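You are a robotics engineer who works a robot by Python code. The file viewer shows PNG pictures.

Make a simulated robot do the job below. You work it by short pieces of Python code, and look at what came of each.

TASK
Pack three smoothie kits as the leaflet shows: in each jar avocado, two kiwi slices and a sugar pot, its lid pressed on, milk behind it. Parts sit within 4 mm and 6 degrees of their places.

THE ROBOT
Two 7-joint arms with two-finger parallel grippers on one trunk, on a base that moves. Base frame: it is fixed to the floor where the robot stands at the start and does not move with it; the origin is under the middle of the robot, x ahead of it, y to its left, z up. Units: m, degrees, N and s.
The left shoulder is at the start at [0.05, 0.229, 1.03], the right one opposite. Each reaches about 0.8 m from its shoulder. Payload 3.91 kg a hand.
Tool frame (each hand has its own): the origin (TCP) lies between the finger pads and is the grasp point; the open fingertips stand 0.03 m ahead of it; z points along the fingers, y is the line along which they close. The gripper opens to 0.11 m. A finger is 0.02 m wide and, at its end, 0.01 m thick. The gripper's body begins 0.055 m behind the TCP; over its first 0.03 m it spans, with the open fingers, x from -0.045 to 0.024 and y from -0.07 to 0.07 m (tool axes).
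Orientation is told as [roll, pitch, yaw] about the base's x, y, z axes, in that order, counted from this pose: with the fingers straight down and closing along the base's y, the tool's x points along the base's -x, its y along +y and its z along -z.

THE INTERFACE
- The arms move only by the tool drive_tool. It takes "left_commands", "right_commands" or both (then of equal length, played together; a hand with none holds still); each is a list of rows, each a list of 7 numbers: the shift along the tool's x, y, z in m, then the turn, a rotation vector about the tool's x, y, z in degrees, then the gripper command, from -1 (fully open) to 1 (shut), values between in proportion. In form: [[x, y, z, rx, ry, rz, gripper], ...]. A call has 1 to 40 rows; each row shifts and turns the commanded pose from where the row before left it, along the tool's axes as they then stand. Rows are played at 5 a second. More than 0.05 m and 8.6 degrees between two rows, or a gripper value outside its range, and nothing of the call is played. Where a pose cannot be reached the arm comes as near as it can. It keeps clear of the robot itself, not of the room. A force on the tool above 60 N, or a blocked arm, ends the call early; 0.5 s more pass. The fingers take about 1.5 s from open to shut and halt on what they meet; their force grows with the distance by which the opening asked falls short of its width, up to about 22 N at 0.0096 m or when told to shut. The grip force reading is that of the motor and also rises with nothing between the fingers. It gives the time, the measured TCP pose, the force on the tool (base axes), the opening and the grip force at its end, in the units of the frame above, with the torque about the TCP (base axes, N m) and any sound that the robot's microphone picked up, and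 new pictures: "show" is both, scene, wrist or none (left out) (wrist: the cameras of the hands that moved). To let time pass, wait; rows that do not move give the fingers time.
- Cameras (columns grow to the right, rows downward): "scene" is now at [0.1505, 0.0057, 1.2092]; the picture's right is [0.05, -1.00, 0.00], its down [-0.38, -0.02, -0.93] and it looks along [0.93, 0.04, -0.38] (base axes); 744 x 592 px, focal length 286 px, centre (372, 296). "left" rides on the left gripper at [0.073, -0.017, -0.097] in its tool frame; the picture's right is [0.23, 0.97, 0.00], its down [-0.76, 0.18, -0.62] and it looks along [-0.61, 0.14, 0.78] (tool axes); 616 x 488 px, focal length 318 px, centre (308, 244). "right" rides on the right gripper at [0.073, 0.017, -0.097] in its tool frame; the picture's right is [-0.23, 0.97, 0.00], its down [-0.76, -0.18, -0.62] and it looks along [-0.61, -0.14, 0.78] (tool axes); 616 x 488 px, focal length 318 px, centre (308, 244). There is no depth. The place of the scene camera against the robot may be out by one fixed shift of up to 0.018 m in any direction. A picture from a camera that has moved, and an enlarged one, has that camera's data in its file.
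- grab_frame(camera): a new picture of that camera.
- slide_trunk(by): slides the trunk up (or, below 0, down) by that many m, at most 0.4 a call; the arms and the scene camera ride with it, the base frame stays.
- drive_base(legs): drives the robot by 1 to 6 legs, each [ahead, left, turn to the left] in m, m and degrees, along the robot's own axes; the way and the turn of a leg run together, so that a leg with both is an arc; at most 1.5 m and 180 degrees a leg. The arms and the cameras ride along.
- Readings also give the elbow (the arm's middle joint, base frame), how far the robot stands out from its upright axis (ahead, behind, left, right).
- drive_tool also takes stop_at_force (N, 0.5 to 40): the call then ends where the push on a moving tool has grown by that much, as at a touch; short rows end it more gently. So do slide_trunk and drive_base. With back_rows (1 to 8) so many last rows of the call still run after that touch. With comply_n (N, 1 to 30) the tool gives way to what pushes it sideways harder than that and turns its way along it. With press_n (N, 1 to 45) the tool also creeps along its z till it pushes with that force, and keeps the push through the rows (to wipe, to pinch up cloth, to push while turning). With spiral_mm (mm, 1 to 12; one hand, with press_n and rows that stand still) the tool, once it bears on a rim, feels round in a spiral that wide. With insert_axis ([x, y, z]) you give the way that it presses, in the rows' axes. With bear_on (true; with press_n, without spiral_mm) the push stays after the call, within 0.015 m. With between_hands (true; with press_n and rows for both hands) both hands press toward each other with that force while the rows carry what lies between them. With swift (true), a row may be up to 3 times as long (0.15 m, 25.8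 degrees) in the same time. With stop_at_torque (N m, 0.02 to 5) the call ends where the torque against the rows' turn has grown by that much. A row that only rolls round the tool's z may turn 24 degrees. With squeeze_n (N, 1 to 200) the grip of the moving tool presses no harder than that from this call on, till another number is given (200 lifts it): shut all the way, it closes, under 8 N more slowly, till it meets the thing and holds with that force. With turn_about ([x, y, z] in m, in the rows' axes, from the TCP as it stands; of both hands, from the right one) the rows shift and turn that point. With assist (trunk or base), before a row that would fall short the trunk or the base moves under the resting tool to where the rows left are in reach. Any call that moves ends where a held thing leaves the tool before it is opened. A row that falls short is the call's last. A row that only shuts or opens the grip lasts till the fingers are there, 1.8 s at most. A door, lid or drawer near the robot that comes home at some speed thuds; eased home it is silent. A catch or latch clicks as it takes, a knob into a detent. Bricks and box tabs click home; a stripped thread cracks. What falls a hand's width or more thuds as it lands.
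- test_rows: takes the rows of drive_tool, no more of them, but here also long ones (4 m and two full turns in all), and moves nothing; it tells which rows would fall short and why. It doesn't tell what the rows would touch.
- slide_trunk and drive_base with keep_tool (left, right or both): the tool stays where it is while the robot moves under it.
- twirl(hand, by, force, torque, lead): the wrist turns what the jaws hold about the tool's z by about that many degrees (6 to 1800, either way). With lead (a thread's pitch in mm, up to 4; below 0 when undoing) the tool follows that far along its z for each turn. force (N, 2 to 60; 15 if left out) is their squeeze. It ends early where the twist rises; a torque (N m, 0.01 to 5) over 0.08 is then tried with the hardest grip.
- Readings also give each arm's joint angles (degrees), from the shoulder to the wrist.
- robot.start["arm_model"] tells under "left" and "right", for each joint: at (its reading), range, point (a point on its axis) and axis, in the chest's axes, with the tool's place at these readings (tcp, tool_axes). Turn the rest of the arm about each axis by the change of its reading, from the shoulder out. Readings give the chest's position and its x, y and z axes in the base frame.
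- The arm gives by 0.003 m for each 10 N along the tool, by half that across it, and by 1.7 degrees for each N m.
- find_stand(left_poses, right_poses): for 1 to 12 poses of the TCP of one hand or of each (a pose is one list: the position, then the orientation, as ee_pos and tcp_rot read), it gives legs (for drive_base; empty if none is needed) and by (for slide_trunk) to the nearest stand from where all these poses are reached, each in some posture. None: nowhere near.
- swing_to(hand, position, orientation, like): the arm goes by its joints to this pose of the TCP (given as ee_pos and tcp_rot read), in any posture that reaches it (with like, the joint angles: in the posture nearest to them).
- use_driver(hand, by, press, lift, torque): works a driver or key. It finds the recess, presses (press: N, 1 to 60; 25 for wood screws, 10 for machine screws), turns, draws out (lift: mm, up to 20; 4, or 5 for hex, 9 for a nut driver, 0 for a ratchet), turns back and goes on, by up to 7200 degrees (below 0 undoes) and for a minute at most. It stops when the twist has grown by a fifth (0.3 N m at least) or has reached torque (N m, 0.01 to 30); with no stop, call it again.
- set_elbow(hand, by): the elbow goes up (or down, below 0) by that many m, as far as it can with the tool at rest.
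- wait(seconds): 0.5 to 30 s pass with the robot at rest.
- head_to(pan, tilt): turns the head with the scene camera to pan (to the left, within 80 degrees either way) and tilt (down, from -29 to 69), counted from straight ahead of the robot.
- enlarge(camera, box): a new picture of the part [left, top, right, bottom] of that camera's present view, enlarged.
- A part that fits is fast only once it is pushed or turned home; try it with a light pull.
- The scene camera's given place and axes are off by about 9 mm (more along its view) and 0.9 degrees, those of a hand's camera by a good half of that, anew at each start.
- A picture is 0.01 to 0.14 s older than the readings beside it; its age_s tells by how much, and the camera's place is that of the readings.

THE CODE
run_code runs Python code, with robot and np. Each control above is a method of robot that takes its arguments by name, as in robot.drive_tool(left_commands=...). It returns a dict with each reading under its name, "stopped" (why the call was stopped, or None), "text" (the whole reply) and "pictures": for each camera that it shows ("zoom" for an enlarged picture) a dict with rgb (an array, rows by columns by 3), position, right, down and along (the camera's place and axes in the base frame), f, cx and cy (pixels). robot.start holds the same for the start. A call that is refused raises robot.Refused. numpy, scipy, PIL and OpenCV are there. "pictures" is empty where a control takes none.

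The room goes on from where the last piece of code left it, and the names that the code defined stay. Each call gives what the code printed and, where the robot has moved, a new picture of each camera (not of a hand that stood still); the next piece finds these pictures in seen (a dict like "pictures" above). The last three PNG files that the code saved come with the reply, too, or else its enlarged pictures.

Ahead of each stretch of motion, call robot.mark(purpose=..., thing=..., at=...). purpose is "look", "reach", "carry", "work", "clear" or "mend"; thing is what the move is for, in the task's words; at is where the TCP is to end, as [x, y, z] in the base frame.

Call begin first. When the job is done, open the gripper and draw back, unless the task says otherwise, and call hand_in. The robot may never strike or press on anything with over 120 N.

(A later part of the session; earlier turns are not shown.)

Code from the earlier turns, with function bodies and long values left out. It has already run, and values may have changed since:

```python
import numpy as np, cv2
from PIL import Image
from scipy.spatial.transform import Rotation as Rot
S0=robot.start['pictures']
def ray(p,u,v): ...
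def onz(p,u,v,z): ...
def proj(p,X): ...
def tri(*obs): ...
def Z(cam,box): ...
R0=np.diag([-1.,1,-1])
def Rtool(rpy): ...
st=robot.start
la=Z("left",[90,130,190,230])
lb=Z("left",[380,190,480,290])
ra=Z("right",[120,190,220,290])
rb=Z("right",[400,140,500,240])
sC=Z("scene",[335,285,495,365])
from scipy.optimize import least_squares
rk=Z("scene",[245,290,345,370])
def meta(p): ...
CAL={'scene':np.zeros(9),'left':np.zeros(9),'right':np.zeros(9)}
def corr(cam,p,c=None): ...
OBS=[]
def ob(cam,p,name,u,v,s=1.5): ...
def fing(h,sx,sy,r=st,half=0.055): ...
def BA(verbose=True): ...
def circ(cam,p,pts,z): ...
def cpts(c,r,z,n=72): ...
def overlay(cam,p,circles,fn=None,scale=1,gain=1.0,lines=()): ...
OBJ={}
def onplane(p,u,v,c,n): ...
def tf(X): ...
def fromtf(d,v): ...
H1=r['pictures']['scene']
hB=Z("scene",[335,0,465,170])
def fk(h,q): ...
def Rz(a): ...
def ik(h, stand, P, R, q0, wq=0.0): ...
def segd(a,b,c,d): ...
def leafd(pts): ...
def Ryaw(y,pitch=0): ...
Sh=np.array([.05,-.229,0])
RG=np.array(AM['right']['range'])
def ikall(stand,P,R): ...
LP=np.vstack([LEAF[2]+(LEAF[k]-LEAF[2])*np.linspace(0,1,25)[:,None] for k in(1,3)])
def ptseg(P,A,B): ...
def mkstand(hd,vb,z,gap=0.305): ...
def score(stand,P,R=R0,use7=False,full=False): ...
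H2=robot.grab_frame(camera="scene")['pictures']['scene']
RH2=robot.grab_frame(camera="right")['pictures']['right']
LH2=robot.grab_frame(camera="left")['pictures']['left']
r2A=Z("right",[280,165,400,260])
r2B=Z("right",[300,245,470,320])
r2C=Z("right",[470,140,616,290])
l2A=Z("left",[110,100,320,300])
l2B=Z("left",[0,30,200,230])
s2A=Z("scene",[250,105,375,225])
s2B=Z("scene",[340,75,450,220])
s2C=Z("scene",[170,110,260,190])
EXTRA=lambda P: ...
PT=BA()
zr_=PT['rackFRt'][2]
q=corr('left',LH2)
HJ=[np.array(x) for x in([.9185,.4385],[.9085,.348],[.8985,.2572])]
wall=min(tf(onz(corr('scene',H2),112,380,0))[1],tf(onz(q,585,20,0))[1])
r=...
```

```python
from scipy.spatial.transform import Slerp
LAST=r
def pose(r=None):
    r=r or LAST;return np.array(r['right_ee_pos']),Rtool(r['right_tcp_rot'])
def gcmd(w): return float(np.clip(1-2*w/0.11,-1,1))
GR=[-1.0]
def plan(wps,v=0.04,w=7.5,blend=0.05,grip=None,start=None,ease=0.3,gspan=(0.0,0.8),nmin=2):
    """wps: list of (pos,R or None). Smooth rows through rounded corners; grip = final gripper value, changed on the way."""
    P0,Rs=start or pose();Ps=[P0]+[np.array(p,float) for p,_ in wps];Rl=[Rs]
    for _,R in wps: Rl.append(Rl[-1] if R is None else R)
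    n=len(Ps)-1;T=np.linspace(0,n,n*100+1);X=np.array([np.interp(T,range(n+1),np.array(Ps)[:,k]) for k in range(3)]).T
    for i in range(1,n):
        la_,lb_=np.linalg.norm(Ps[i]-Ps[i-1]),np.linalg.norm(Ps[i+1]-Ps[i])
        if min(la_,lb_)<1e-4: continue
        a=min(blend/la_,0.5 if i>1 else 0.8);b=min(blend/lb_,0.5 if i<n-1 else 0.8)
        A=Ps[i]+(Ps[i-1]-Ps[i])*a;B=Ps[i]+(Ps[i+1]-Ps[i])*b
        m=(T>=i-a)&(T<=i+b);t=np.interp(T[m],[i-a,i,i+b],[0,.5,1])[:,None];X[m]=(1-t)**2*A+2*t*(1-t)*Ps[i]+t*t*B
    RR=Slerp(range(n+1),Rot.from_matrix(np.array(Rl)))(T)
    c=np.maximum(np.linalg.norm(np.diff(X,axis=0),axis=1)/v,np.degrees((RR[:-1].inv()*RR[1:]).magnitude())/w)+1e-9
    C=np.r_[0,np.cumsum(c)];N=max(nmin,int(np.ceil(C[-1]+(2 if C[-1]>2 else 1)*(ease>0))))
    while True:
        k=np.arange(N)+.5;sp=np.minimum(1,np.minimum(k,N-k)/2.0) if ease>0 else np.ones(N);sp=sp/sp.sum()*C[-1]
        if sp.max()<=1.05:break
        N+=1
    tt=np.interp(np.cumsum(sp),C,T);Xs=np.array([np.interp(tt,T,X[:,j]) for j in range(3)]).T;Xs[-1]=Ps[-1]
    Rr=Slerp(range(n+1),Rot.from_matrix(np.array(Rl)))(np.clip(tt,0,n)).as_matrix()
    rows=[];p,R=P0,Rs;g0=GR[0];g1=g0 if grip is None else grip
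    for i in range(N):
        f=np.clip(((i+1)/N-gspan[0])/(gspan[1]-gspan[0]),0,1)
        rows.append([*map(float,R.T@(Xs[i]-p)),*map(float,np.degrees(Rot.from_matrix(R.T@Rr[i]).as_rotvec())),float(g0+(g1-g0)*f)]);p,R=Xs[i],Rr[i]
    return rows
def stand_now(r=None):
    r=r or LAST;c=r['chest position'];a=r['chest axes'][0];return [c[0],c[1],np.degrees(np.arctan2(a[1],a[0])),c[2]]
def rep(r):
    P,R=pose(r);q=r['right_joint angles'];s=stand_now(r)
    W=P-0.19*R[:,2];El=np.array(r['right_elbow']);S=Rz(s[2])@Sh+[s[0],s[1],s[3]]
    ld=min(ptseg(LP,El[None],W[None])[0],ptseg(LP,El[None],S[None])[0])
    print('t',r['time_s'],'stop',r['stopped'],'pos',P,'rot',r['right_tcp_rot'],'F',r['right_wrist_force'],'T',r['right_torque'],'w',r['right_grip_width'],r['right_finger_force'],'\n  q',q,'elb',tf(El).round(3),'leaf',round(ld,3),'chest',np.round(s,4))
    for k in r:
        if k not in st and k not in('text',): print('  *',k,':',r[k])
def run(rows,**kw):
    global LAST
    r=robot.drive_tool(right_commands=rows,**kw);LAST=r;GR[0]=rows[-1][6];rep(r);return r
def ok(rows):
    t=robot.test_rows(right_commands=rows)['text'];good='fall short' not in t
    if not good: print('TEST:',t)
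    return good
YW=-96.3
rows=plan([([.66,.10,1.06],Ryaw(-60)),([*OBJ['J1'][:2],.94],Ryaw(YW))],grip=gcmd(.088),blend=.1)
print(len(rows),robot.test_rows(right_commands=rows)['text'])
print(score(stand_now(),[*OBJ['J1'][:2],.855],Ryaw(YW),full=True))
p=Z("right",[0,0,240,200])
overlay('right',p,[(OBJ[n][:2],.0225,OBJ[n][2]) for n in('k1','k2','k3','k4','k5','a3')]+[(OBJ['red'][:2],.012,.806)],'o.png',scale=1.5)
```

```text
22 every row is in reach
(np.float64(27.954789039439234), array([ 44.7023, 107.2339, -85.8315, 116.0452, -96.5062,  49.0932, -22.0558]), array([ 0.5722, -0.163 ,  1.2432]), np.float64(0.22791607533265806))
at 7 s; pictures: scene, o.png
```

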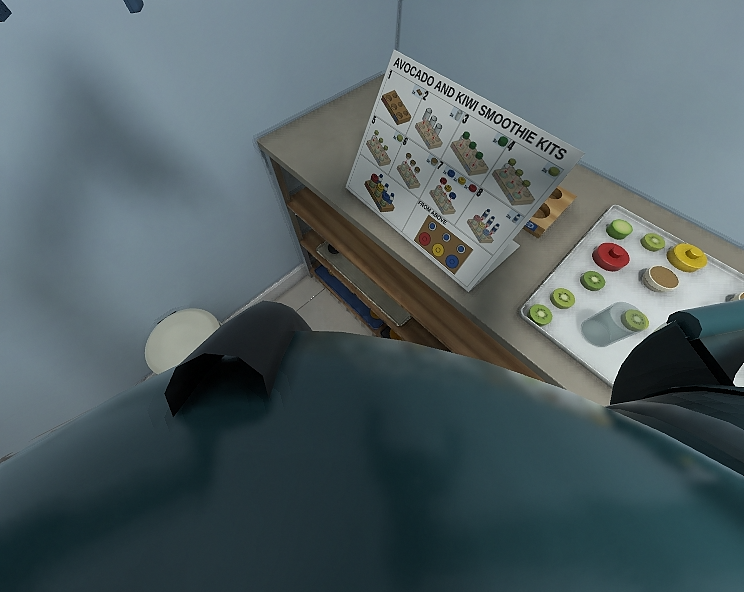

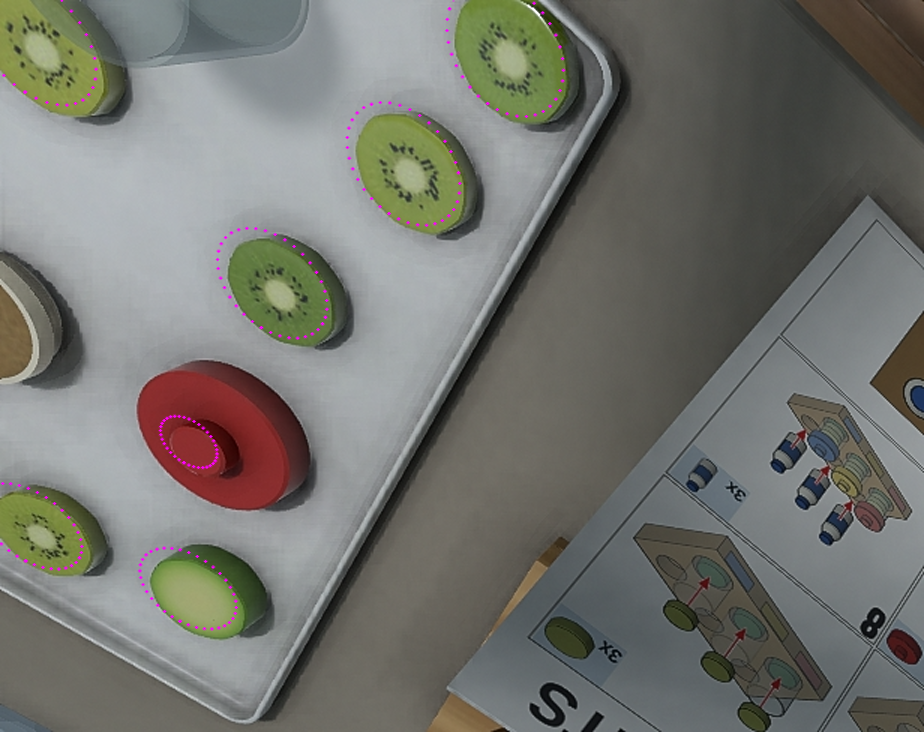

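```python
for n,(u,v) in dict(k1=(511,61),k2=(411,176),k3=(281,295),k4=(41,51),k5=(42,537),a3=(192,598),redk=(194,450)).items(): ob('right',p,n,u/1.5,v/1.5,1.2)
PT=BA()
robot.mark(purpose="reach",thing="jar",at=[*OBJ['J1'][:2],.855])
r=run(rows)
```

```text
scene [ 1.8584 -1.7517 -7.5991] [-0.7725  0.662   0.3766] [ 4.1219 -3.091  11.8549]
left [ 6.8335 -0.5104  8.2251] [0.1698 0.7169 0.2519] [-0. -0.  0.]
right [ 4.032  -2.5844  1.8965] [-0.0877  0.2497  0.118 ] [-0.  0.  0.]
res right k1 [-3.0467 -1.6604]
res right m1 [3.4041 0.9905]
res right m2 [3.6013 1.617 ]
a1 [ 0.7946 -0.2431  0.7933]
a2 [ 0.907  -0.2648  0.7933]
a3 [0.9872 0.0776 0.7933]
bluk [ 0.7791 -0.1299  0.8041]
k1 [0.6584 0.1316 0.7853]
k2 [0.7252 0.1102 0.7851]
k3 [0.809  0.0762 0.7851]
k4 [ 0.7702 -0.0233  0.7851]
k5 [1.0052 0.0039 0.7846]
k6 [ 0.9941 -0.2706  0.785 ]
leafb [0.8033 0.2401 0.7717]
m1 [ 0.6194 -0.188   0.872 ]
m2 [ 0.6147 -0.2448  0.8721]
m3 [ 1.0009 -0.2187  0.872 ]
p1 [ 0.8965 -0.0329  0.7962]
p2 [ 0.9461 -0.195   0.7961]
p3 [ 0.6935 -0.2089  0.7959]
rackBRt [1.0016 0.1984 0.8021]
rackFRb [0.855  0.2166 0.768 ]
rackFRt [0.851  0.215  0.8022]
redk [0.8952 0.0673 0.8041]
wedBL [0.8593 0.2926 0.7808]
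wedBR [0.8561 0.2345 0.7786]
yelk [ 1.0032 -0.0684  0.8039]
t 11.5 stop None pos [0.698  0.0275 0.9414] rot [-0.3, -0.1, -96.4] F [0.3, -0.3, -1.0] T [-0.02, 0.01, 0.02] w 0.088 0.0 
  q [108.0, 118.8, -112.6, 121.5, -100.6, 89.0, -29.3] elb [-0.015 -0.147  1.14 ] leaf 0.245 chest [ 0.1679  0.1798 49.9164  1.1893]
  * right joints allow a turn about the tool's z of : [200.0, -140.0]
at 11 s; pictures: scene, right
```

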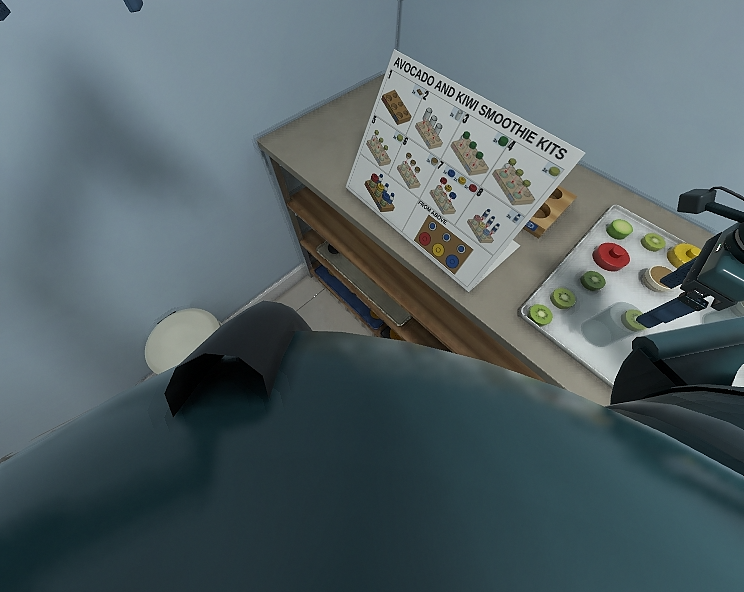

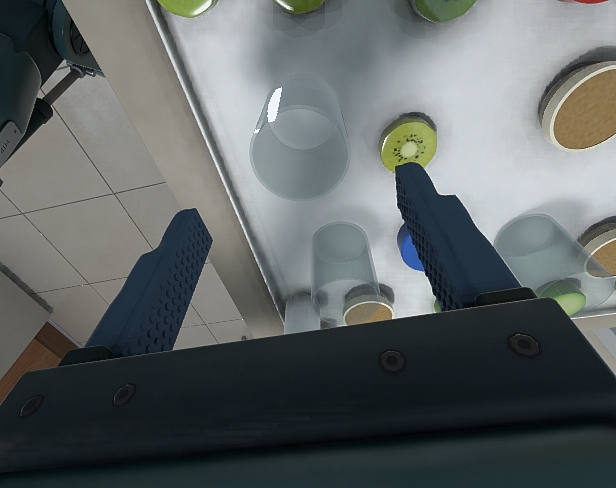

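```python
j1=Z("right",[225,60,385,210]); j1b=Z("right",[300,90,616,340])
print(meta(j1)['position'],pose()[0]+pose()[1]@[.073,.017,-.097])
for n in OBJ:
    k={'red':'redk','blu':'bluk','yel':'yelk'}.get(n,n)
    if k in PT: OBJ[n]=PT[k].copy()
a=overlay('right',j1,[(OBJ['J1'][:2],.0293,.854),(OBJ['J1'][:2],.0293,.774)],scale=1.5,gain=1.1)
Image.fromarray(np.hstack([a,cv2.resize(j1['rgb'],None,fx=1.5,fy=1.5,interpolation=cv2.INTER_CUBIC)])).save('o.png')
Image.fromarray(j1b['rgb']).save('o2.png')
```

```text
[0.7242 0.0994 1.0367] [0.7236 0.0983 1.0382]
at 11 s; pictures: o.png, o2.png
```

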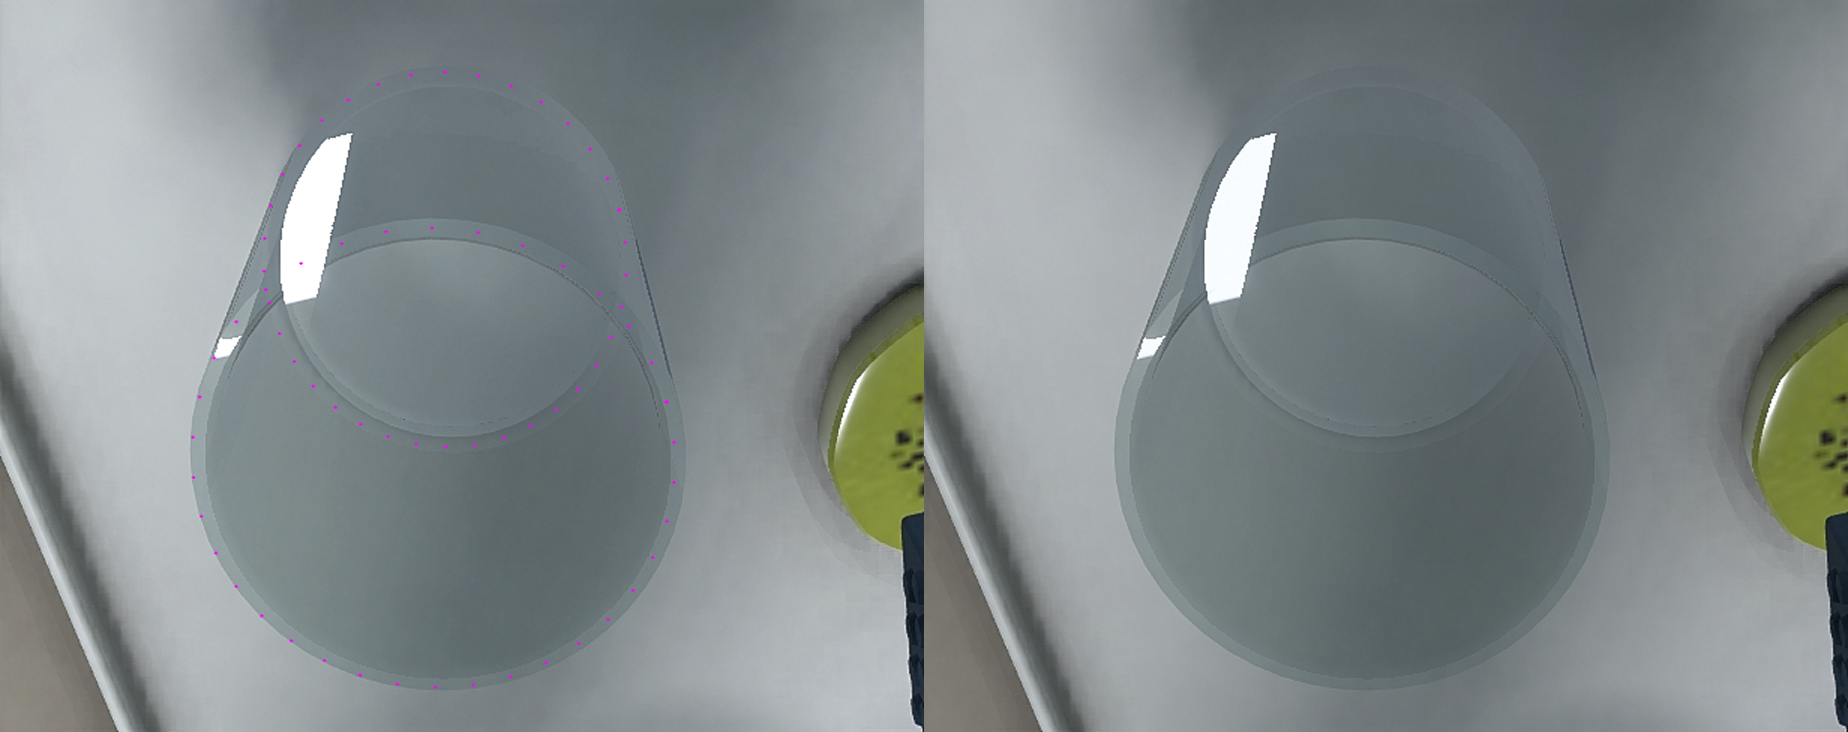

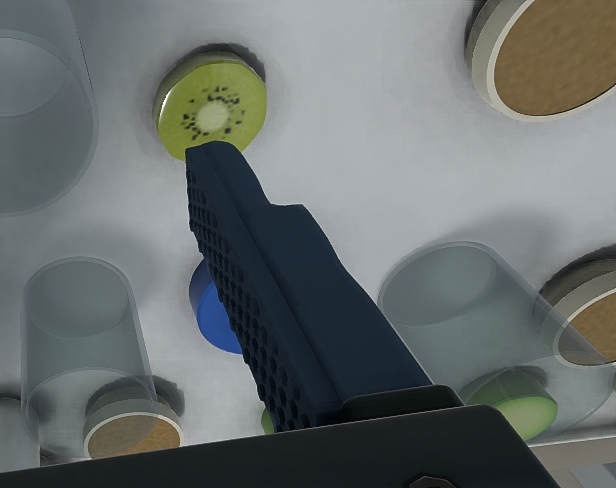

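```python
from scipy.ndimage import map_coordinates,gaussian_filter
def fitc(cam,p,c,r,z,win=0.002,arc=(0,360),sign=0,fixr=False,n=120,it=3,ch=None,tol=0.0003):
    """edge-based circle fit on plane z; sign +1: brighter outside"""
    q=corr(cam,p);im=gaussian_filter(p['rgb'].astype(float),(1,1,0));c=np.array(c[:2],float)
    if ch is not None: im=(im@np.array(ch,float))[...,None]
    t=np.radians(np.linspace(*arc,n,endpoint=False));D=np.c_[np.cos(t),np.sin(t)];rng=np.random.default_rng(0)
    for k in range(it):
        s=np.linspace(-win,win,61);X=c+D[:,None]*(r+s)[None,:,None];uv=proj(q,np.concatenate([X,np.full(X.shape[:2]+(1,),z)],2))
        ins=((uv[...,0]>1)&(uv[...,0]<im.shape[1]-2)&(uv[...,1]>1)&(uv[...,1]<im.shape[0]-2)).all(1)
        V=np.stack([map_coordinates(im[...,j],[uv[...,1]-.5,uv[...,0]-.5],order=1,mode='nearest') for j in range(im.shape[2])],-1)
        G=np.gradient(gaussian_filter(V,(0.7,1.2,0)),axis=1);g=np.linalg.norm(G,axis=2) if sign==0 else sign*G.sum(2)
        i=g.argmax(1);good=ins&(i>0)&(i<60);P=X[np.arange(n),i][good]
        def ls(Q):
            if fixr:
                cc=c.copy()
                for _ in range(6):
                    d=Q-cc;L=np.linalg.norm(d,axis=1);cc=cc+np.linalg.lstsq(d/L[:,None],L-r,rcond=None)[0]
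                return cc,r
            Q0=Q-c;x=np.linalg.lstsq(np.c_[2*Q0,np.ones(len(Q))],(Q0**2).sum(1),rcond=None)[0];return c+x[:2],np.sqrt(x[2]+x[0]**2+x[1]**2)
        best=None
        for _ in range(150):
            cc,rr=ls(P[rng.choice(len(P),3,replace=False)])
            if not abs(rr-r)<win or np.linalg.norm(cc-c)>1.5*win: continue
            m=np.abs(np.linalg.norm(P-cc,axis=1)-rr)<tol
            if best is None or m.sum()>best.sum(): best=m
        c,r=ls(P[best]);win=max(win*0.6,0.0008)
    return c,r,round(best.sum()/n,2)
def topview(cam,p,c,z,half=0.045,circles=(),px=600,gain=1.0):
    """rectified view on plane z: picture up = +x, left = +y"""
    q=corr(cam,p);s=np.linspace(half,-half,px);X=np.stack(np.broadcast_arrays(c[0]+s[:,None],c[1]+s[None,:],z),-1)
    uv=proj(q,X)-.5;im=cv2.remap(p['rgb'],uv[...,0].astype(np.float32),uv[...,1].astype(np.float32),cv2.INTER_CUBIC)
    im=np.clip(im*float(gain),0,255).astype(np.uint8)
    for cc,r in circles:
        for a in cpts(cc,r,z,48): cv2.circle(im,(int((half-(a[1]-c[1]))/2/half*(px-1)*16),int((half-(a[0]-c[0]))/2/half*(px-1)*16)),18,(255,0,255),-1,cv2.LINE_AA,4)
    return im
def save(*ims,fn='o.png'):
    h=max(i.shape[0] for i in ims);Image.fromarray(np.hstack([np.pad(i,((0,h-i.shape[0]),(0,4),(0,0))) for i in ims])).save(fn)
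print(fitc('right',j1,OBJ['J1'],.030,.854,sign=1,win=.0015))
for a in (S0['right'],RH2,S0['left'],LH2,H1,H2,p,j1): print(a['position'],a['right'],a['down'],a['along'])
print(LAST['text'])
```

```text
(array([0.6974, 0.0259]), np.float64(0.030148524711854245), np.float64(0.83))
[ 0.3042 -0.1581  1.2194] [0.2267 0.9739 0.0002] [ 0.761  -0.1773  0.6241] [ 0.6079 -0.1414 -0.7814]
[ 0.3035 -0.1601  1.3787] [ 0.2275  0.9737 -0.001 ] [ 0.7621 -0.1775  0.6226] [ 0.6061 -0.1425 -0.7826]
[0.4571 0.1753 1.1592] [-0.2286  0.9735  0.0009] [0.761  0.1782 0.6238] [ 0.6071  0.1433 -0.7816]
[0.4578 0.1766 1.3188] [-0.2297  0.9733 -0.0011] [0.7601 0.1801 0.6243] [ 0.6079  0.1426 -0.7811]
[ 0.107  -0.0137  1.1365] [-0.174  -0.9848  0.    ] [-0.8691  0.1535 -0.4702] [ 0.463  -0.0818 -0.8826]
[ 0.1071 -0.0137  1.2965] [-0.174  -0.9847  0.    ] [-0.8692  0.1536 -0.4699] [ 0.4628 -0.0818 -0.8827]
[0.4853 0.3105 1.3794] [-0.5984  0.8012  0.0008] [0.6269 0.4676 0.6234] [ 0.499   0.3736 -0.7819]
[0.7242 0.0994 1.0367] [ 0.9429 -0.3333 -0.006 ] [-0.2561 -0.7358  0.6269] [-0.2133 -0.5896 -0.779 ]
time_s: 11.5
left_ee_pos: [0.3605, 0.7098, 1.2235]
left_tcp_rot: [-0.1, -0.1, 50.0]
left_wrist_force: [-1.0, -0.5, 0.1]
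left_torque: [-0.03, 0.03, 0.01]
left_grip_width: 0.1101
left_finger_force: 0.1
left_joint angles: [113.6, 29.1, -87.4, 67.1, -75.8, 110.7, -138.9]
left_elbow: [0.0884, 0.6457, 1.303]
right_ee_pos: [0.698, 0.0275, 0.9414]
right_tcp_rot: [-0.3, -0.1, -96.4]
right_wrist_force: [0.3, -0.3, -1.0]
right_torque: [-0.02, 0.01, 0.02]
right_grip_width: 0.088
right_finger_force: 0.0
right_joint angles: [108.0, 118.8, -112.6, 121.5, -100.6, 89.0, -29.3]
right_elbow: [0.51, -0.2045, 1.1403]
right joints allow a turn about the tool's z of: [200.0, -140.0]
trunk travel left (down, up): [-0.41, 0.093]
robot x, y, heading: [0.1653, 0.1795, 50.1]
stands out: [0.578, 0.295, 0.426, 0.57]
chest position: [0.1679, 0.1798, 1.1893]
chest axes: [[0.6439, 0.7651, 0.0], [-0.7651, 0.6439, 0.0], [0.0, 0.0, 1.0]]
head pan, tilt: [-10.0, 62.0]
at 11 s; pictures: none, as the robot has not moved
```

```python
def orth(M): U,_,Vt=np.linalg.svd(M);return U@Vt
TN={'right':(np.array([.073,.017,-.097]),orth(np.array([[-.2258,.9742,0],[-.7610,-.1764,-.6243],[-.6082,-.1410,.7812]]).T)),
    'left':(np.array([.073,-.017,-.097]),orth(np.array([[.2258,.9742,0],[-.7610,.1764,-.6243],[-.6082,.1410,.7812]]).T))}
def campose(p): return np.array(p['position']),orth(np.array([p['right'],p['down'],p['along']]).T)
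def tool_of(cam,p):
    c,M=campose(p);R=M@TN[cam][1].T;return c-R@TN[cam][0],R
def setpose(cam,p,P,R):
    q=dict(p);q['position']=P+R@TN[cam][0];q['right'],q['down'],q['along']=(R@TN[cam][1]).T;return q
for a,(P,rr) in ((S0['right'],(st['right_ee_pos'],st['right_tcp_rot'])),(RH2,([0.3779,-0.1777,1.283],[0,0,-.1])),(p,([0.5438,0.3544,1.284],[0,-.1,49.9])),(j1,(LAST['right_ee_pos'],LAST['right_tcp_rot']))):
    Pc,Rc=tool_of('right',a);R=Rtool(rr);print(R.T@(Pc-P)*1000,np.degrees(Rot.from_matrix(R.T@Rc).as_rotvec()))
# fingertip observations, in the tool frame
FOB=[('left',la,(1,-1,.055),388,105),('left',la,(-1,-1,.055),401,313),('left',lb,(1,1,.055),256,85),('left',lb,(-1,1,.055),169,248),
     ('right',ra,(1,-1,.055),326,109),('right',ra,(-1,-1,.055),417,268),('right',rb,(1,1,.055),173,98),('right',rb,(-1,1,.055),174,296)]
OBS=[o for o in OBS if isinstance(o[2],str) or o[0]=='scene']
fa2=Z("right",[150,185,240,265]);fb2=Z("right",[365,145,455,225])
save(np.clip(fa2['rgb']*1.8,0,255).astype(np.uint8),np.clip(fb2['rgb']*1.8,0,255).astype(np.uint8))
```

```text
[0.4395 0.454  1.9212] [-0.0145  0.0133 -0.0451]
[1.6597 0.4185 1.463 ] [0.0277 0.1346 0.0037]
[-1.6106 -0.5396  1.6951] [-0.0631  0.1577  0.0924]
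[1.1902 0.3728 1.4392] [ 0.077  -0.0119  0.015 ]
at 11 s; pictures: o.png
```

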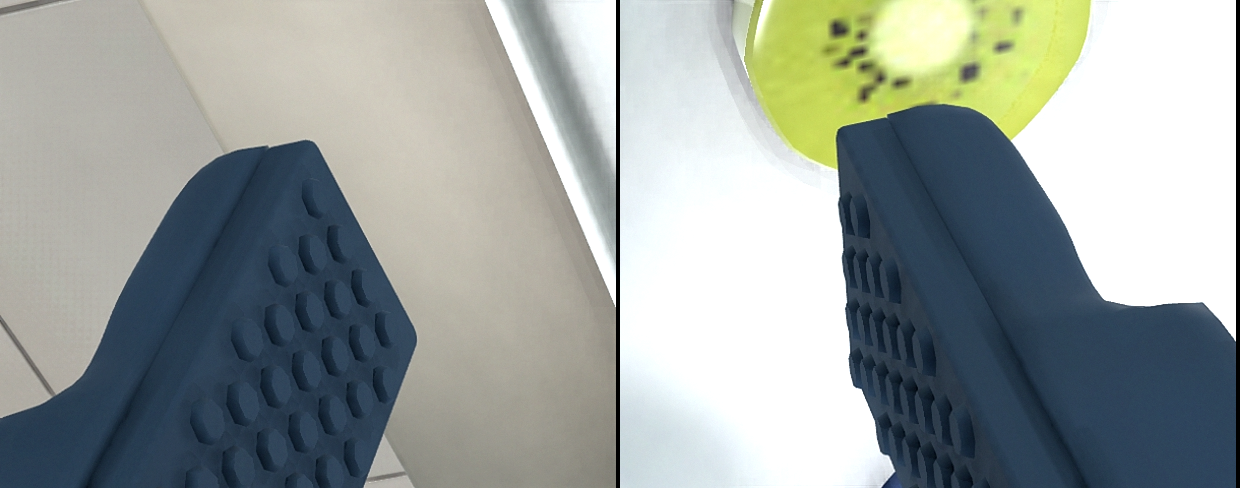

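```python
TN['right']=(np.array([.073,.017,-.0955]),TN['right'][1]);TN['left']=(np.array([.073,-.017,-.0962]),TN['left'][1])
FOB+=[('right',fa2,(1,-1,.044),313,139),('right',fa2,(-1,-1,.044),418,338),('right',fb2,(1,1,.044),218,127)]
FOB=[(c,setpose(c,meta(p_),np.zeros(3),np.eye(3)),k,u,v) for c,p_,k,u,v in FOB]
ob('right',j1b,'k4',212,117,2)
def BA(verbose=True):
    names=sorted({o[2] for o in OBS if isinstance(o[2],str)})
    X0=[PT[n] if n in PT else tri(*[(corr(o[0],o[1]),o[3],o[4]) for o in OBS if isinstance(o[2],str) and o[2]==n])[0] for n in names]
    cams=['scene','left','right']
    sig={'scene':np.array([.005,.005,.008,.01,.01,.01,.007,.007,.007]),'left':np.array([.003,.003,.005,.006,.006,.006,1e-5,1e-5,1e-5])};sig['right']=sig['left']
    key=lambda o:(o[0],tuple(np.round(o[1]['position'],4)))
    views=sorted({key(o) for o in OBS});vi=np.array([views.index(key(o)) for o in OBS]);nv=len(views)
    ci=np.array([cams.index(o[0]) for o in OBS]);C0=np.array([o[1]['position'] for o in OBS]);M0=np.array([campose(o[1])[1] for o in OBS])
    K=np.array([[o[1]['f'],o[1]['cx'],o[1]['cy']] for o in OBS]);UV=np.array([o[3:5] for o in OBS],float);SG=np.array([o[5] for o in OBS],float)
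    ni=np.array([names.index(o[2]) if isinstance(o[2],str) else -1 for o in OBS]);XK=np.array([np.zeros(3) if isinstance(o[2],str) else o[2] for o in OBS])
    vs=np.array([[.0003]*3+[.0005]*3 if v[0]=='scene' else [.0008]*3+[.0014]*3 for v in views])
    def res(x):
        C=x[:27].reshape(3,9);nu=x[27:30];V=x[30:30+6*nv].reshape(-1,6);Pn=x[30+6*nv:].reshape(-1,3)
        c=C0+np.einsum('nij,nj->ni',M0,C[ci,:3])+C[ci,6:]+V[vi,:3]
        M=M0@Rot.from_rotvec(C[ci,3:6]+V[vi,3:]).as_matrix()
        X=np.where((ni>=0)[:,None],Pn[ni],XK);Y=np.einsum('nji,nj->ni',M,X-c)
        r=list((((K[:,1:]+K[:,:1]*Y[:,:2]/Y[:,2:])-UV)/SG[:,None]).ravel())
        for cm,p_,(sx,sy,h),u,v in FOB: r+=list((proj(corr(cm,p_,C[cams.index(cm)]),[sx*(.01+nu[0]),sy*(h+nu[1]),.03+nu[2]])-[u,v])/3)
        for i,cm in enumerate(cams): r+=list(C[i]/sig[cm])
        r+=list(nu/.0005)+list((V/vs).ravel())+EXTRA(dict(zip(names,Pn)))
        return np.array(r)
    s=least_squares(res,np.r_[np.concatenate([CAL[c] for c in cams]),np.zeros(3+6*nv),np.ravel(X0)],x_scale=0.01,loss='soft_l1',f_scale=2)
    for i,c in enumerate(cams): CAL[c]=s.x[9*i:9*i+9]
    P=dict(zip(names,s.x[30+6*nv:].reshape(-1,3)))
    if verbose:
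        sd=np.sqrt(np.diag(np.linalg.inv(s.jac.T@s.jac)))
        for c in cams: print(c,CAL[c][:3]*1000,np.degrees(CAL[c][3:6]),CAL[c][6:]*1000)
        print('sd right',sd[18:21]*1000,np.degrees(sd[21:24]),'nu',s.x[27:30]*1000)
        for v,d in zip(views,s.x[30:30+6*nv].reshape(-1,6)): print(v[0],np.array(v[1]),(d[:3]*1000).round(1),np.degrees(d[3:]).round(2))
        r=res(s.x)
        for i,o in enumerate(OBS):
            if np.abs(r[2*i:2*i+2]).max()>1.5: print('res',o[0],o[2],r[2*i:2*i+2]*o[5])
        print('fing',(r[2*len(OBS):2*len(OBS)+2*len(FOB)]*3).round(0))
        print({n:P[n].round(4).tolist() for n in names})
    return P
PT=BA()
def est(pic):
    """best pose of the hand: mean of the reading and the camera's own pose"""
    P1,R1=pose();P2,R2=tool_of('right',pic);return (P1+P2)/2,orth(R1+R2)
def ZR(box):
    z=Z("right",[int(b) for b in box]);P,R=est(z);return setpose('right',z,P,R)
P,R=est(j1);j1=setpose('right',j1,P,R)
for z in(.852,.854): print(P,fitc('right',j1,OBJ['J1'],.030,z,sign=1,win=.0015))
```

```text
scene [ 1.8742 -1.765  -7.5071] [-0.6201  0.6816  0.343 ] [ 3.8768 -3.2052 11.1524]
left [ 5.3221 -1.5315  7.7792] [-0.015   0.7396  0.0524] [-0.      0.0001  0.    ]
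right [ 4.766  -3.3496  1.7055] [-0.212   0.1276  0.0299] [ 0.0001  0.     -0.    ]
sd right [0.272  0.435  0.9347] [0.1148 0.0885 0.0706] nu [-0.3312  0.2611 -0.1907]
left [0.4571 0.1753 1.1592] [0.3 0.4 0.3] [-0.05  0.02  0.  ]
left [0.4578 0.1766 1.3188] [-0.6  0.4 -0.1] [0.05 0.02 0.04]
right [ 0.3035 -0.1601  1.3787] [ 0.9  0.7 -0. ] [-0.08  0.05 -0.01]
right [ 0.3042 -0.1581  1.2194] [ 0.2 -0.3 -0. ] [-0.01 -0.03 -0.02]
right [0.4853 0.3105 1.3794] [-0.  -0.4 -0.1] [ 0.05 -0.   -0.01]
right [0.7242 0.0994 1.0367] [-0.1  0.  -0. ] [-0. -0. -0.]
scene [ 0.107  -0.0137  1.1365] [-0. -0. -0.] [-0.01  0.    0.  ]
scene [ 0.1071 -0.0137  1.2965] [ 0.  -0.   0.1] [ 0.01 -0.    0.  ]
scene [0.1505 0.0057 1.2092] [ 0.  0. -0.] [-0. -0. -0.]
fing [ 0.  1. -0.  2.  0. -2. -1. -0. -2. -1. -0. -2.  1.  1.  1. -1. -1. -1.  1.  0. -1.  2.]
{'a1': [0.7952, -0.2434, 0.7947], 'a2': [0.9085, -0.265, 0.7949], 'a3': [0.9874, 0.0771, 0.7951], 'bluk': [0.7797, -0.1302, 0.8056], 'k1': [0.6588, 0.1308, 0.7864], 'k2': [0.7254, 0.1095, 0.7864], 'k3': [0.8093, 0.0756, 0.7865], 'k4': [0.7705, -0.0239, 0.7865], 'k5': [1.0057, 0.0034, 0.7863], 'k6': [0.9964, -0.2711, 0.7864], 'leafb': [0.8049, 0.2398, 0.7719], 'm1': [0.621, -0.1885, 0.8721], 'm2': [0.6163, -0.2454, 0.8721], 'm3': [1.0057, -0.2199, 0.8721], 'p1': [0.8964, -0.0332, 0.7985], 'p2': [0.9464, -0.195, 0.7985], 'p3': [0.6943, -0.2086, 0.7984], 'rackBRt': [1.0029, 0.1981, 0.8033], 'rackFRb': [0.8565, 0.2164, 0.7687], 'rackFRt': [0.8517, 0.2145, 0.8033], 'redk': [0.8954, 0.0668, 0.8057], 'wedBL': [0.8617, 0.2928, 0.7808], 'wedBR': [0.8576, 0.2342, 0.7793], 'yelk': [1.0045, -0.0685, 0.8054]}
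[0.6983 0.0281 0.9414] (array([0.6972, 0.0248]), np.float64(0.030471104840105318), np.float64(0.82))
[0.6983 0.0281 0.9414] (array([0.6976, 0.0256]), np.float64(0.030131766866446034), np.float64(0.82))
at 11 s; pictures: none, as the robot has not moved
```

```python
for n in OBJ:
    k={'red':'redk','blu':'bluk','yel':'yelk'}.get(n,n)
    if k in PT: OBJ[n]=PT[k].copy()
EST=(P,R)
rows=plan([([.6974,.0252,.853],Ryaw(YW))],v=.025,grip=gcmd(.076),start=EST)
rows+=[[0,0,0,0,0,0,1.0]]
r=run(rows,squeeze_n=14)
g1=ZR([190,140,430,340]);P,R=est(g1);print(P)
```

```text
t 14.1 stop None pos [0.6973 0.0236 0.853 ] rot [0.2, -0.3, -96.4] F [-0.4, 0.0, -0.3] T [-0.03, 0.02, -0.03] w 0.0595 12.5 
  q [105.9, 115.2, -129.3, 116.0, -108.2, 71.2, -27.6] elb [-0.004 -0.139  1.144] leaf 0.229 chest [ 0.1665  0.1801 49.9164  1.1895]
  * right joints allow a turn about the tool's z of : [220.0, -140.0]
[0.6972 0.0238 0.8531]
at 14 s; pictures: scene, right, 115_zoom.png
```

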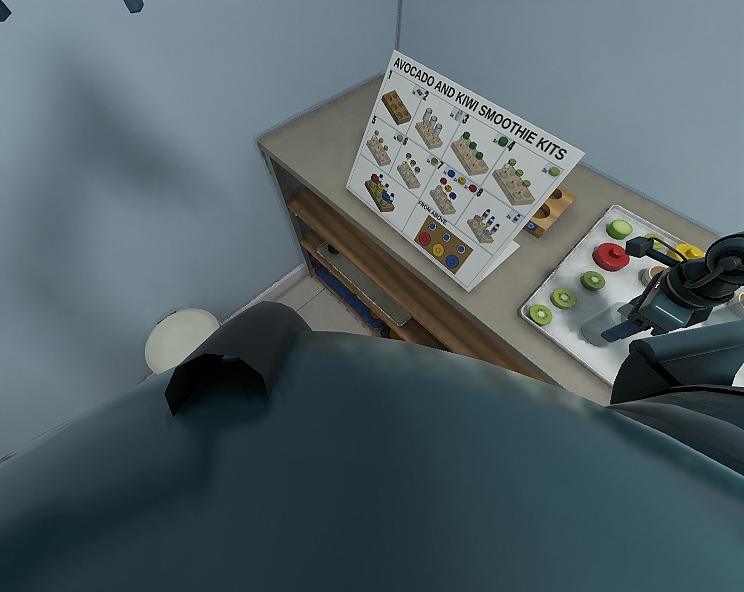

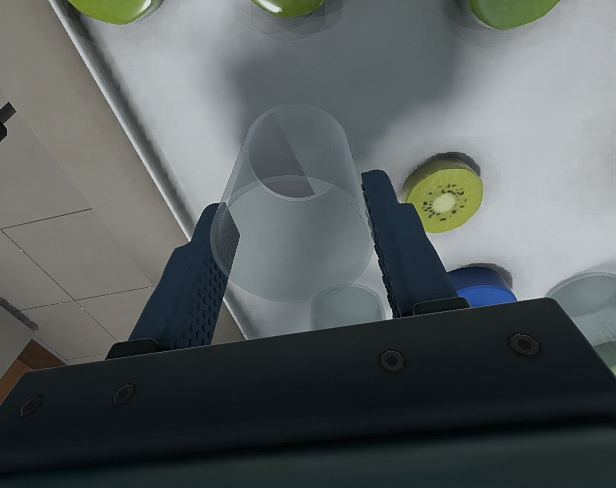

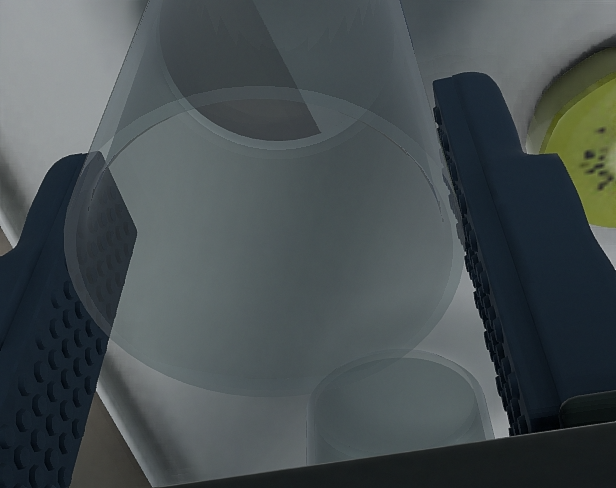

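```python
def intool(pic): return setpose('right',pic,np.zeros(3),R0)   # axes: x=-tool x, y=tool y, z=up
g2=ZR([200,90,400,310]);gt=intool(g2)
for z in(-.002,0,.002): print(z,fitc('right',gt,[0,0],.030,z,win=.0012))
a=overlay('right',gt,[([0,0],.030,0),([0,0],.030,-.08)],scale=1.5,gain=1.3)
save(a,cv2.resize(np.clip(g2['rgb']*1.3,0,255).astype(np.uint8),None,fx=1.5,fy=1.5,interpolation=cv2.INTER_CUBIC))
s=stand_now();tgt=fromtf(-.306,.255);d=Rz(s[2])[:2,:2].T@(tgt-np.array(s[:2]));print(tgt,d)
s2=[*tgt,s[2],s[3]]
for P_ in([*HJ[0],.863],[*HJ[0],.93],[*HJ[2],.93],[.80,.06,.93]): print(score(s2,P_,Ryaw(YW),use7=True,full=True))
```

```text
-0.002 (array([ 0.0015, -0.0007]), np.float64(0.030785849049834644), np.float64(0.57))
0 (array([-0.    , -0.0007]), np.float64(0.03048311732380766), np.float64(0.85))
0.002 (array([-0.0016, -0.0002]), np.float64(0.029820516779109525), np.float64(0.83))
[0.2651 0.2273] [ 0.0996 -0.0451]
(np.float64(21.267966771047345), array([  89.3891,   36.1582, -122.416 ,   51.9835,  -68.7695,   64.4188,  -22.6876]), array([0.7695, 0.2081, 1.176 ]), np.float64(0.10544661128507891))
(np.float64(38.16022182969391), array([  90.3137,   41.6664, -105.9809,   57.7411,  -81.2256,   76.8398,  -18.7559]), array([0.7766, 0.1816, 1.1853]), np.float64(0.1398900711205289))
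(np.float64(38.64064523578929), array([  94.3291,   75.8229, -107.8139,   91.7508,  -89.3345,   76.3594,  -18.1006]), array([ 0.7598, -0.0001,  1.1905]), np.float64(0.1538544868350188))
(np.float64(24.00172950557517), array([ 39.8874, 118.3662, -73.3321, 119.9983, -84.0442,  54.3289, -30.5539]), array([ 0.6372, -0.124 ,  1.2933]), np.float64(0.207231997036083))
at 14 s; pictures: o.png
```

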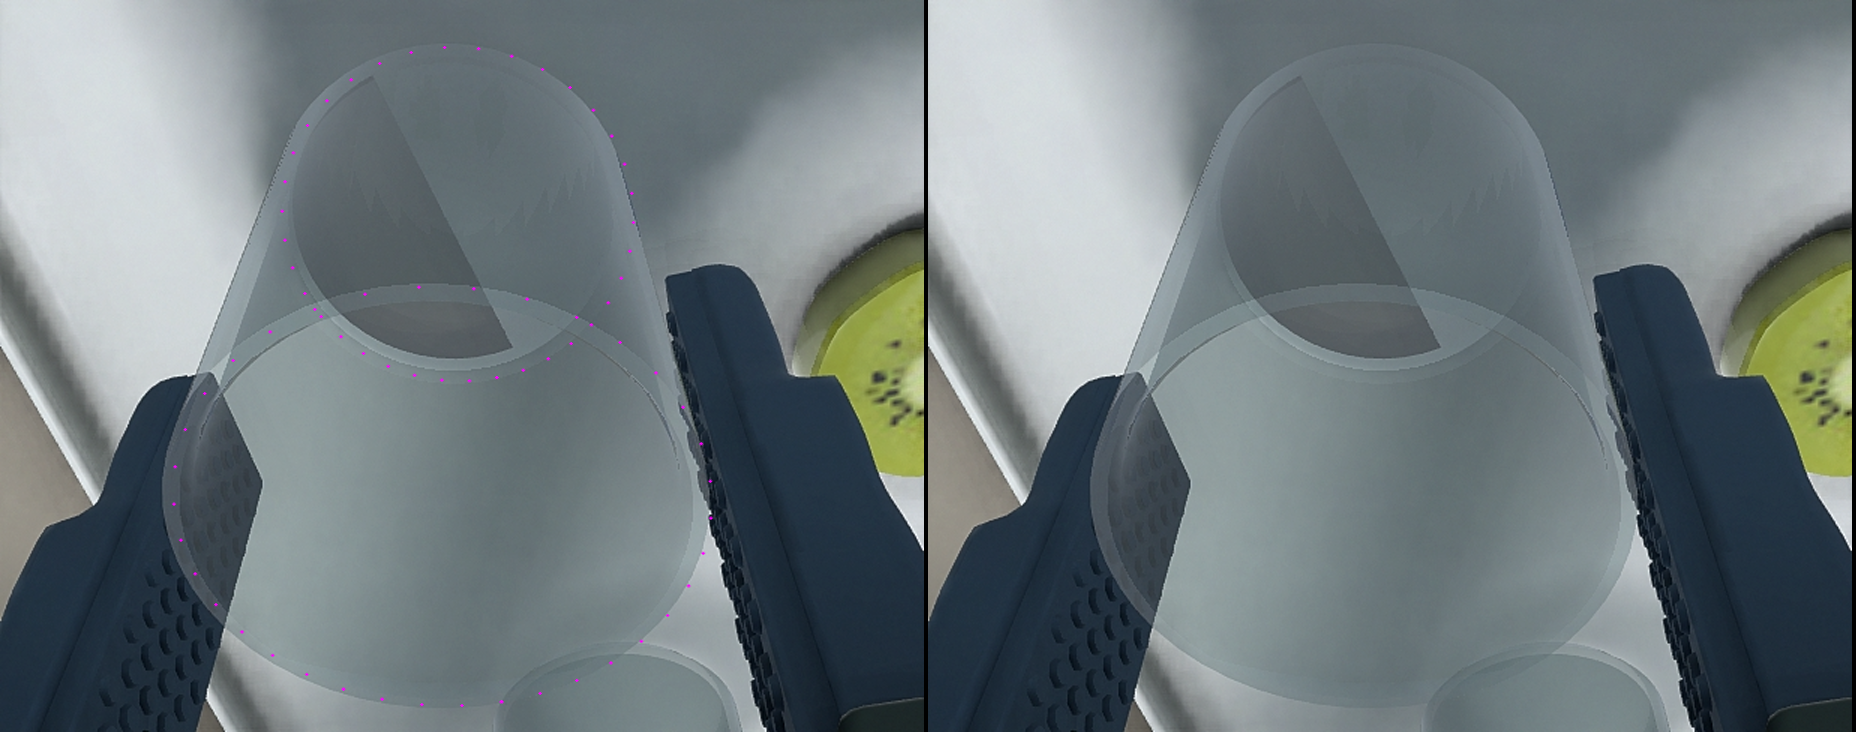

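```python
def simrows(rows,q0=None,start=None,stand=None,wj=None):
    s=stand or stand_now();q=np.array(q0 if q0 is not None else LAST['right_joint angles'],float);P,R=start or pose();out=[]
    for row in rows:
        P=P+R@np.array(row[:3]);R=R@Rot.from_rotvec(np.radians(row[3:6])).as_matrix()
        q,e,pts=ik('right',s,P,R,q);out.append((q,e,pts))
    return out
o=simrows(rows[:-1],q0=[108.0,118.8,-112.6,121.5,-100.6,89.0,-29.3],start=EST);print(o[-1][0].round(1))
robot.mark(purpose="carry",thing="jar",at=[*HJ[0],.863])
r=run(plan([([.71,.03,.93],Ryaw(YW))],v=.03))
r=robot.drive_base(legs=[[0.0985,-0.044,0]]);LAST=r;rep(r);print(r['robot x, y, heading'],tf(r['robot x, y, heading'][:2]))
```

```text
[ 106.9  115.4 -129.6  115.8 -107.8   71.8  -28. ]
t 15.7 stop None pos [0.7103 0.0289 0.9277] rot [0.0, 0.0, -96.2] F [-0.8, -0.4, -0.2] T [0.03, 0.0, 0.0] w 0.0595 12.7 
  q [105.8, 116.6, -113.7, 118.7, -100.7, 85.1, -29.8] elb [-0.006 -0.141  1.15 ] leaf 0.236 chest [ 0.1672  0.1802 49.9164  1.1876]
  * right joints allow a turn about the tool's z of : [200.0, -140.0]
t 17.2 stop None pos [0.8103 0.079  0.9269] rot [0.2, 0.3, -96.1] F [-0.2, -0.1, -0.5] T [0.0, -0.01, 0.0] w 0.0595 12.6 
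  q [105.8, 116.8, -113.6, 118.8, -100.8, 84.8, -29.9] elb [ 0.086 -0.084  1.147] leaf 0.192 chest [ 0.2648  0.2291 50.0301  1.187 ]
[0.2624, 0.2268, 49.9] [-0.3087  0.2542]
at 17 s; pictures: scene, right, left
```

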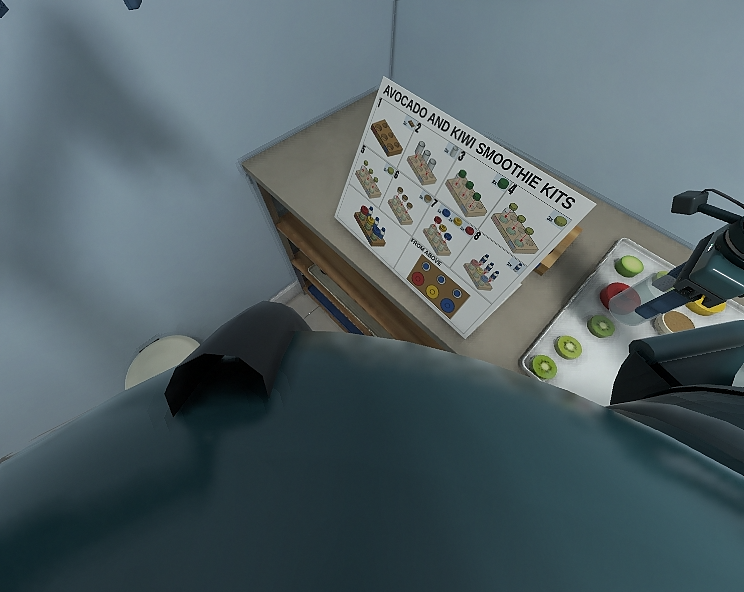

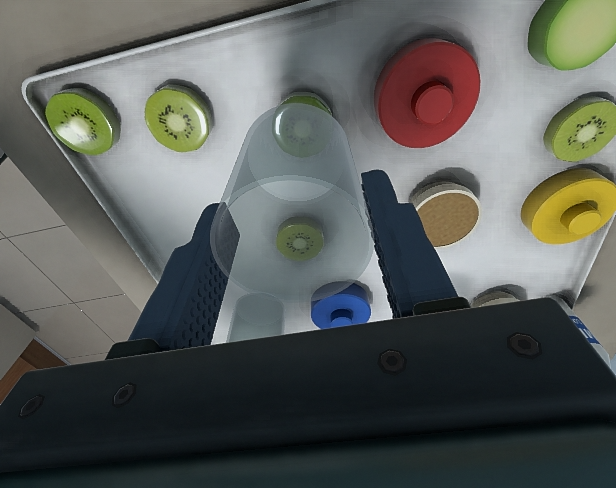

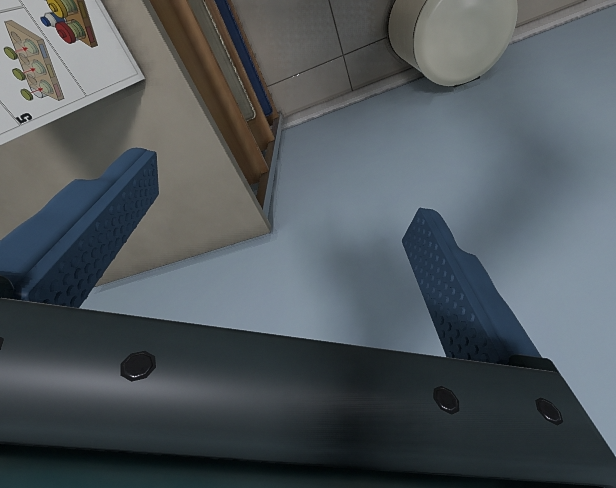

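```python
c1=ZR([10,55,230,175]);c2=ZR([365,0,616,260])
def simrep(rows,every=3,**kw):
    o=simrows(rows,**kw);md=9
    for i,(q,e,pts) in enumerate(o):
        ld=min(ptseg(LP,pts[3][None],pts[5][None])[0],ptseg(LP,pts[3][None],pts[1][None])[0]);md=min(md,ld)
        if every and(i%every==0 or i==len(o)-1): print(i,q.round(0),round(e,4),'elb',tf(pts[3]).round(3),'leaf',round(ld,3))
    Q=np.array([x[0] for x in o]);m=np.minimum(Q-RG[:,0],RG[:,1]-Q).min(0)
    print('sim: rows',len(rows),'min leaf',round(md,3),'margins',m.round(0),'err',round(max(x[1] for x in o),4),'end',Q[-1].round(0));return md
rows=plan([([.90,.15,.93],None),([*HJ[0],.93],Ryaw(YW)),([*HJ[0],.863],None)],blend=.06)
simrep(rows);ok(rows)
save(c1['rgb'],c2['rgb'])
```

```text
0 [ 106.  115. -114.  117. -100.   84.  -30.] 0.0 elb [ 0.094 -0.077  1.148] leaf 0.189
3 [ 109.   94. -120.  100.  -93.   79.  -27.] 0.0 elb [ 0.169 -0.002  1.176] leaf 0.179
6 [ 105.   73. -122.   89.  -85.   73.  -20.] 0.0 elb [0.213 0.096 1.205] leaf 0.159
9 [ 100.   53. -119.   73.  -78.   71.  -17.] 0.0 elb [0.22  0.204 1.211] leaf 0.153
12 [  89.   38. -117.   54.  -73.   67.  -21.] 0.0 elb [0.201 0.284 1.173] leaf 0.109
13 [  88.   38. -117.   53.  -73.   66.  -22.] 0.0 elb [0.2   0.286 1.168] leaf 0.104
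sim: rows 14 min leaf 0.104 margins [ 61.  32.  25.  27.  64.  31. 142.] err 0.0 end [  88.   38. -117.   53.  -73.   66.  -22.]
at 17 s; pictures: scene, o.png
```

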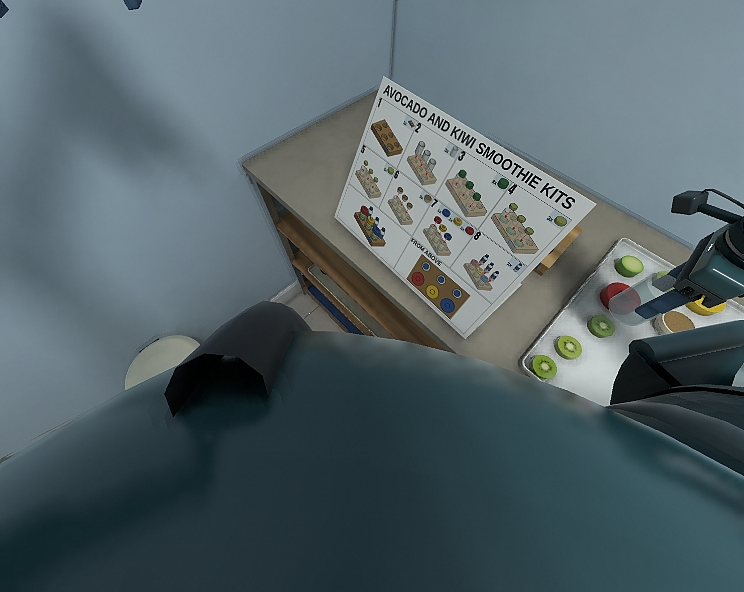

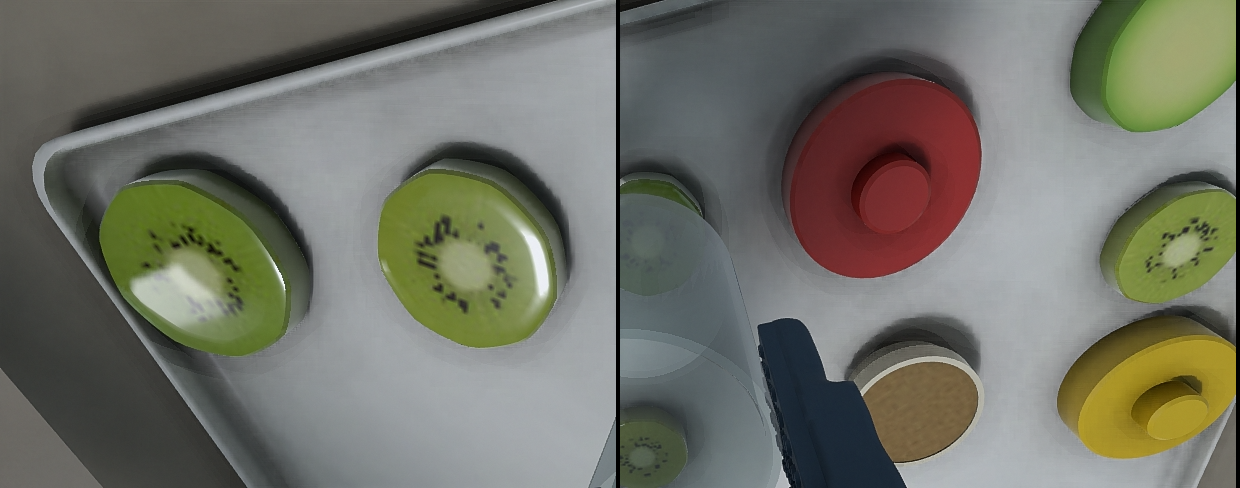

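```python
for n,(u,v) in dict(k2=(466,267)).items(): ob('right',c1,n,u,v,3)
for n,(u,v) in dict(redk=(896-620,196),k5=(1185-620,249),yelk=(1177-620,415),k4=(641-620,457),k3=(647-620,243)).items(): ob('right',c2,n,u,v,2)
rows=plan([([.90,.15,.935],None),([*(HJ[0]+[.002,.001]),.935],Ryaw(YW)),([*(HJ[0]+[.002,.001]),.908],None)],blend=.06,start=est(c1))
r=run(rows)
h1=ZR([190,30,430,310])
```

```text
t 20.2 stop None pos [0.9202 0.4397 0.9073] rot [0.0, 0.1, -96.2] F [0.6, -0.1, -0.8] T [-0.03, 0.0, 0.0] w 0.0595 13.0 
  q [92.6, 39.9, -115.8, 56.3, -74.4, 71.1, -20.4] elb [0.203 0.276 1.188] leaf 0.13 chest [ 0.2659  0.2289 50.0301  1.1844]
  * right joints allow a turn about the tool's z of : [200.0, -150.0]
at 20 s; pictures: scene, right, 126_zoom.png
```

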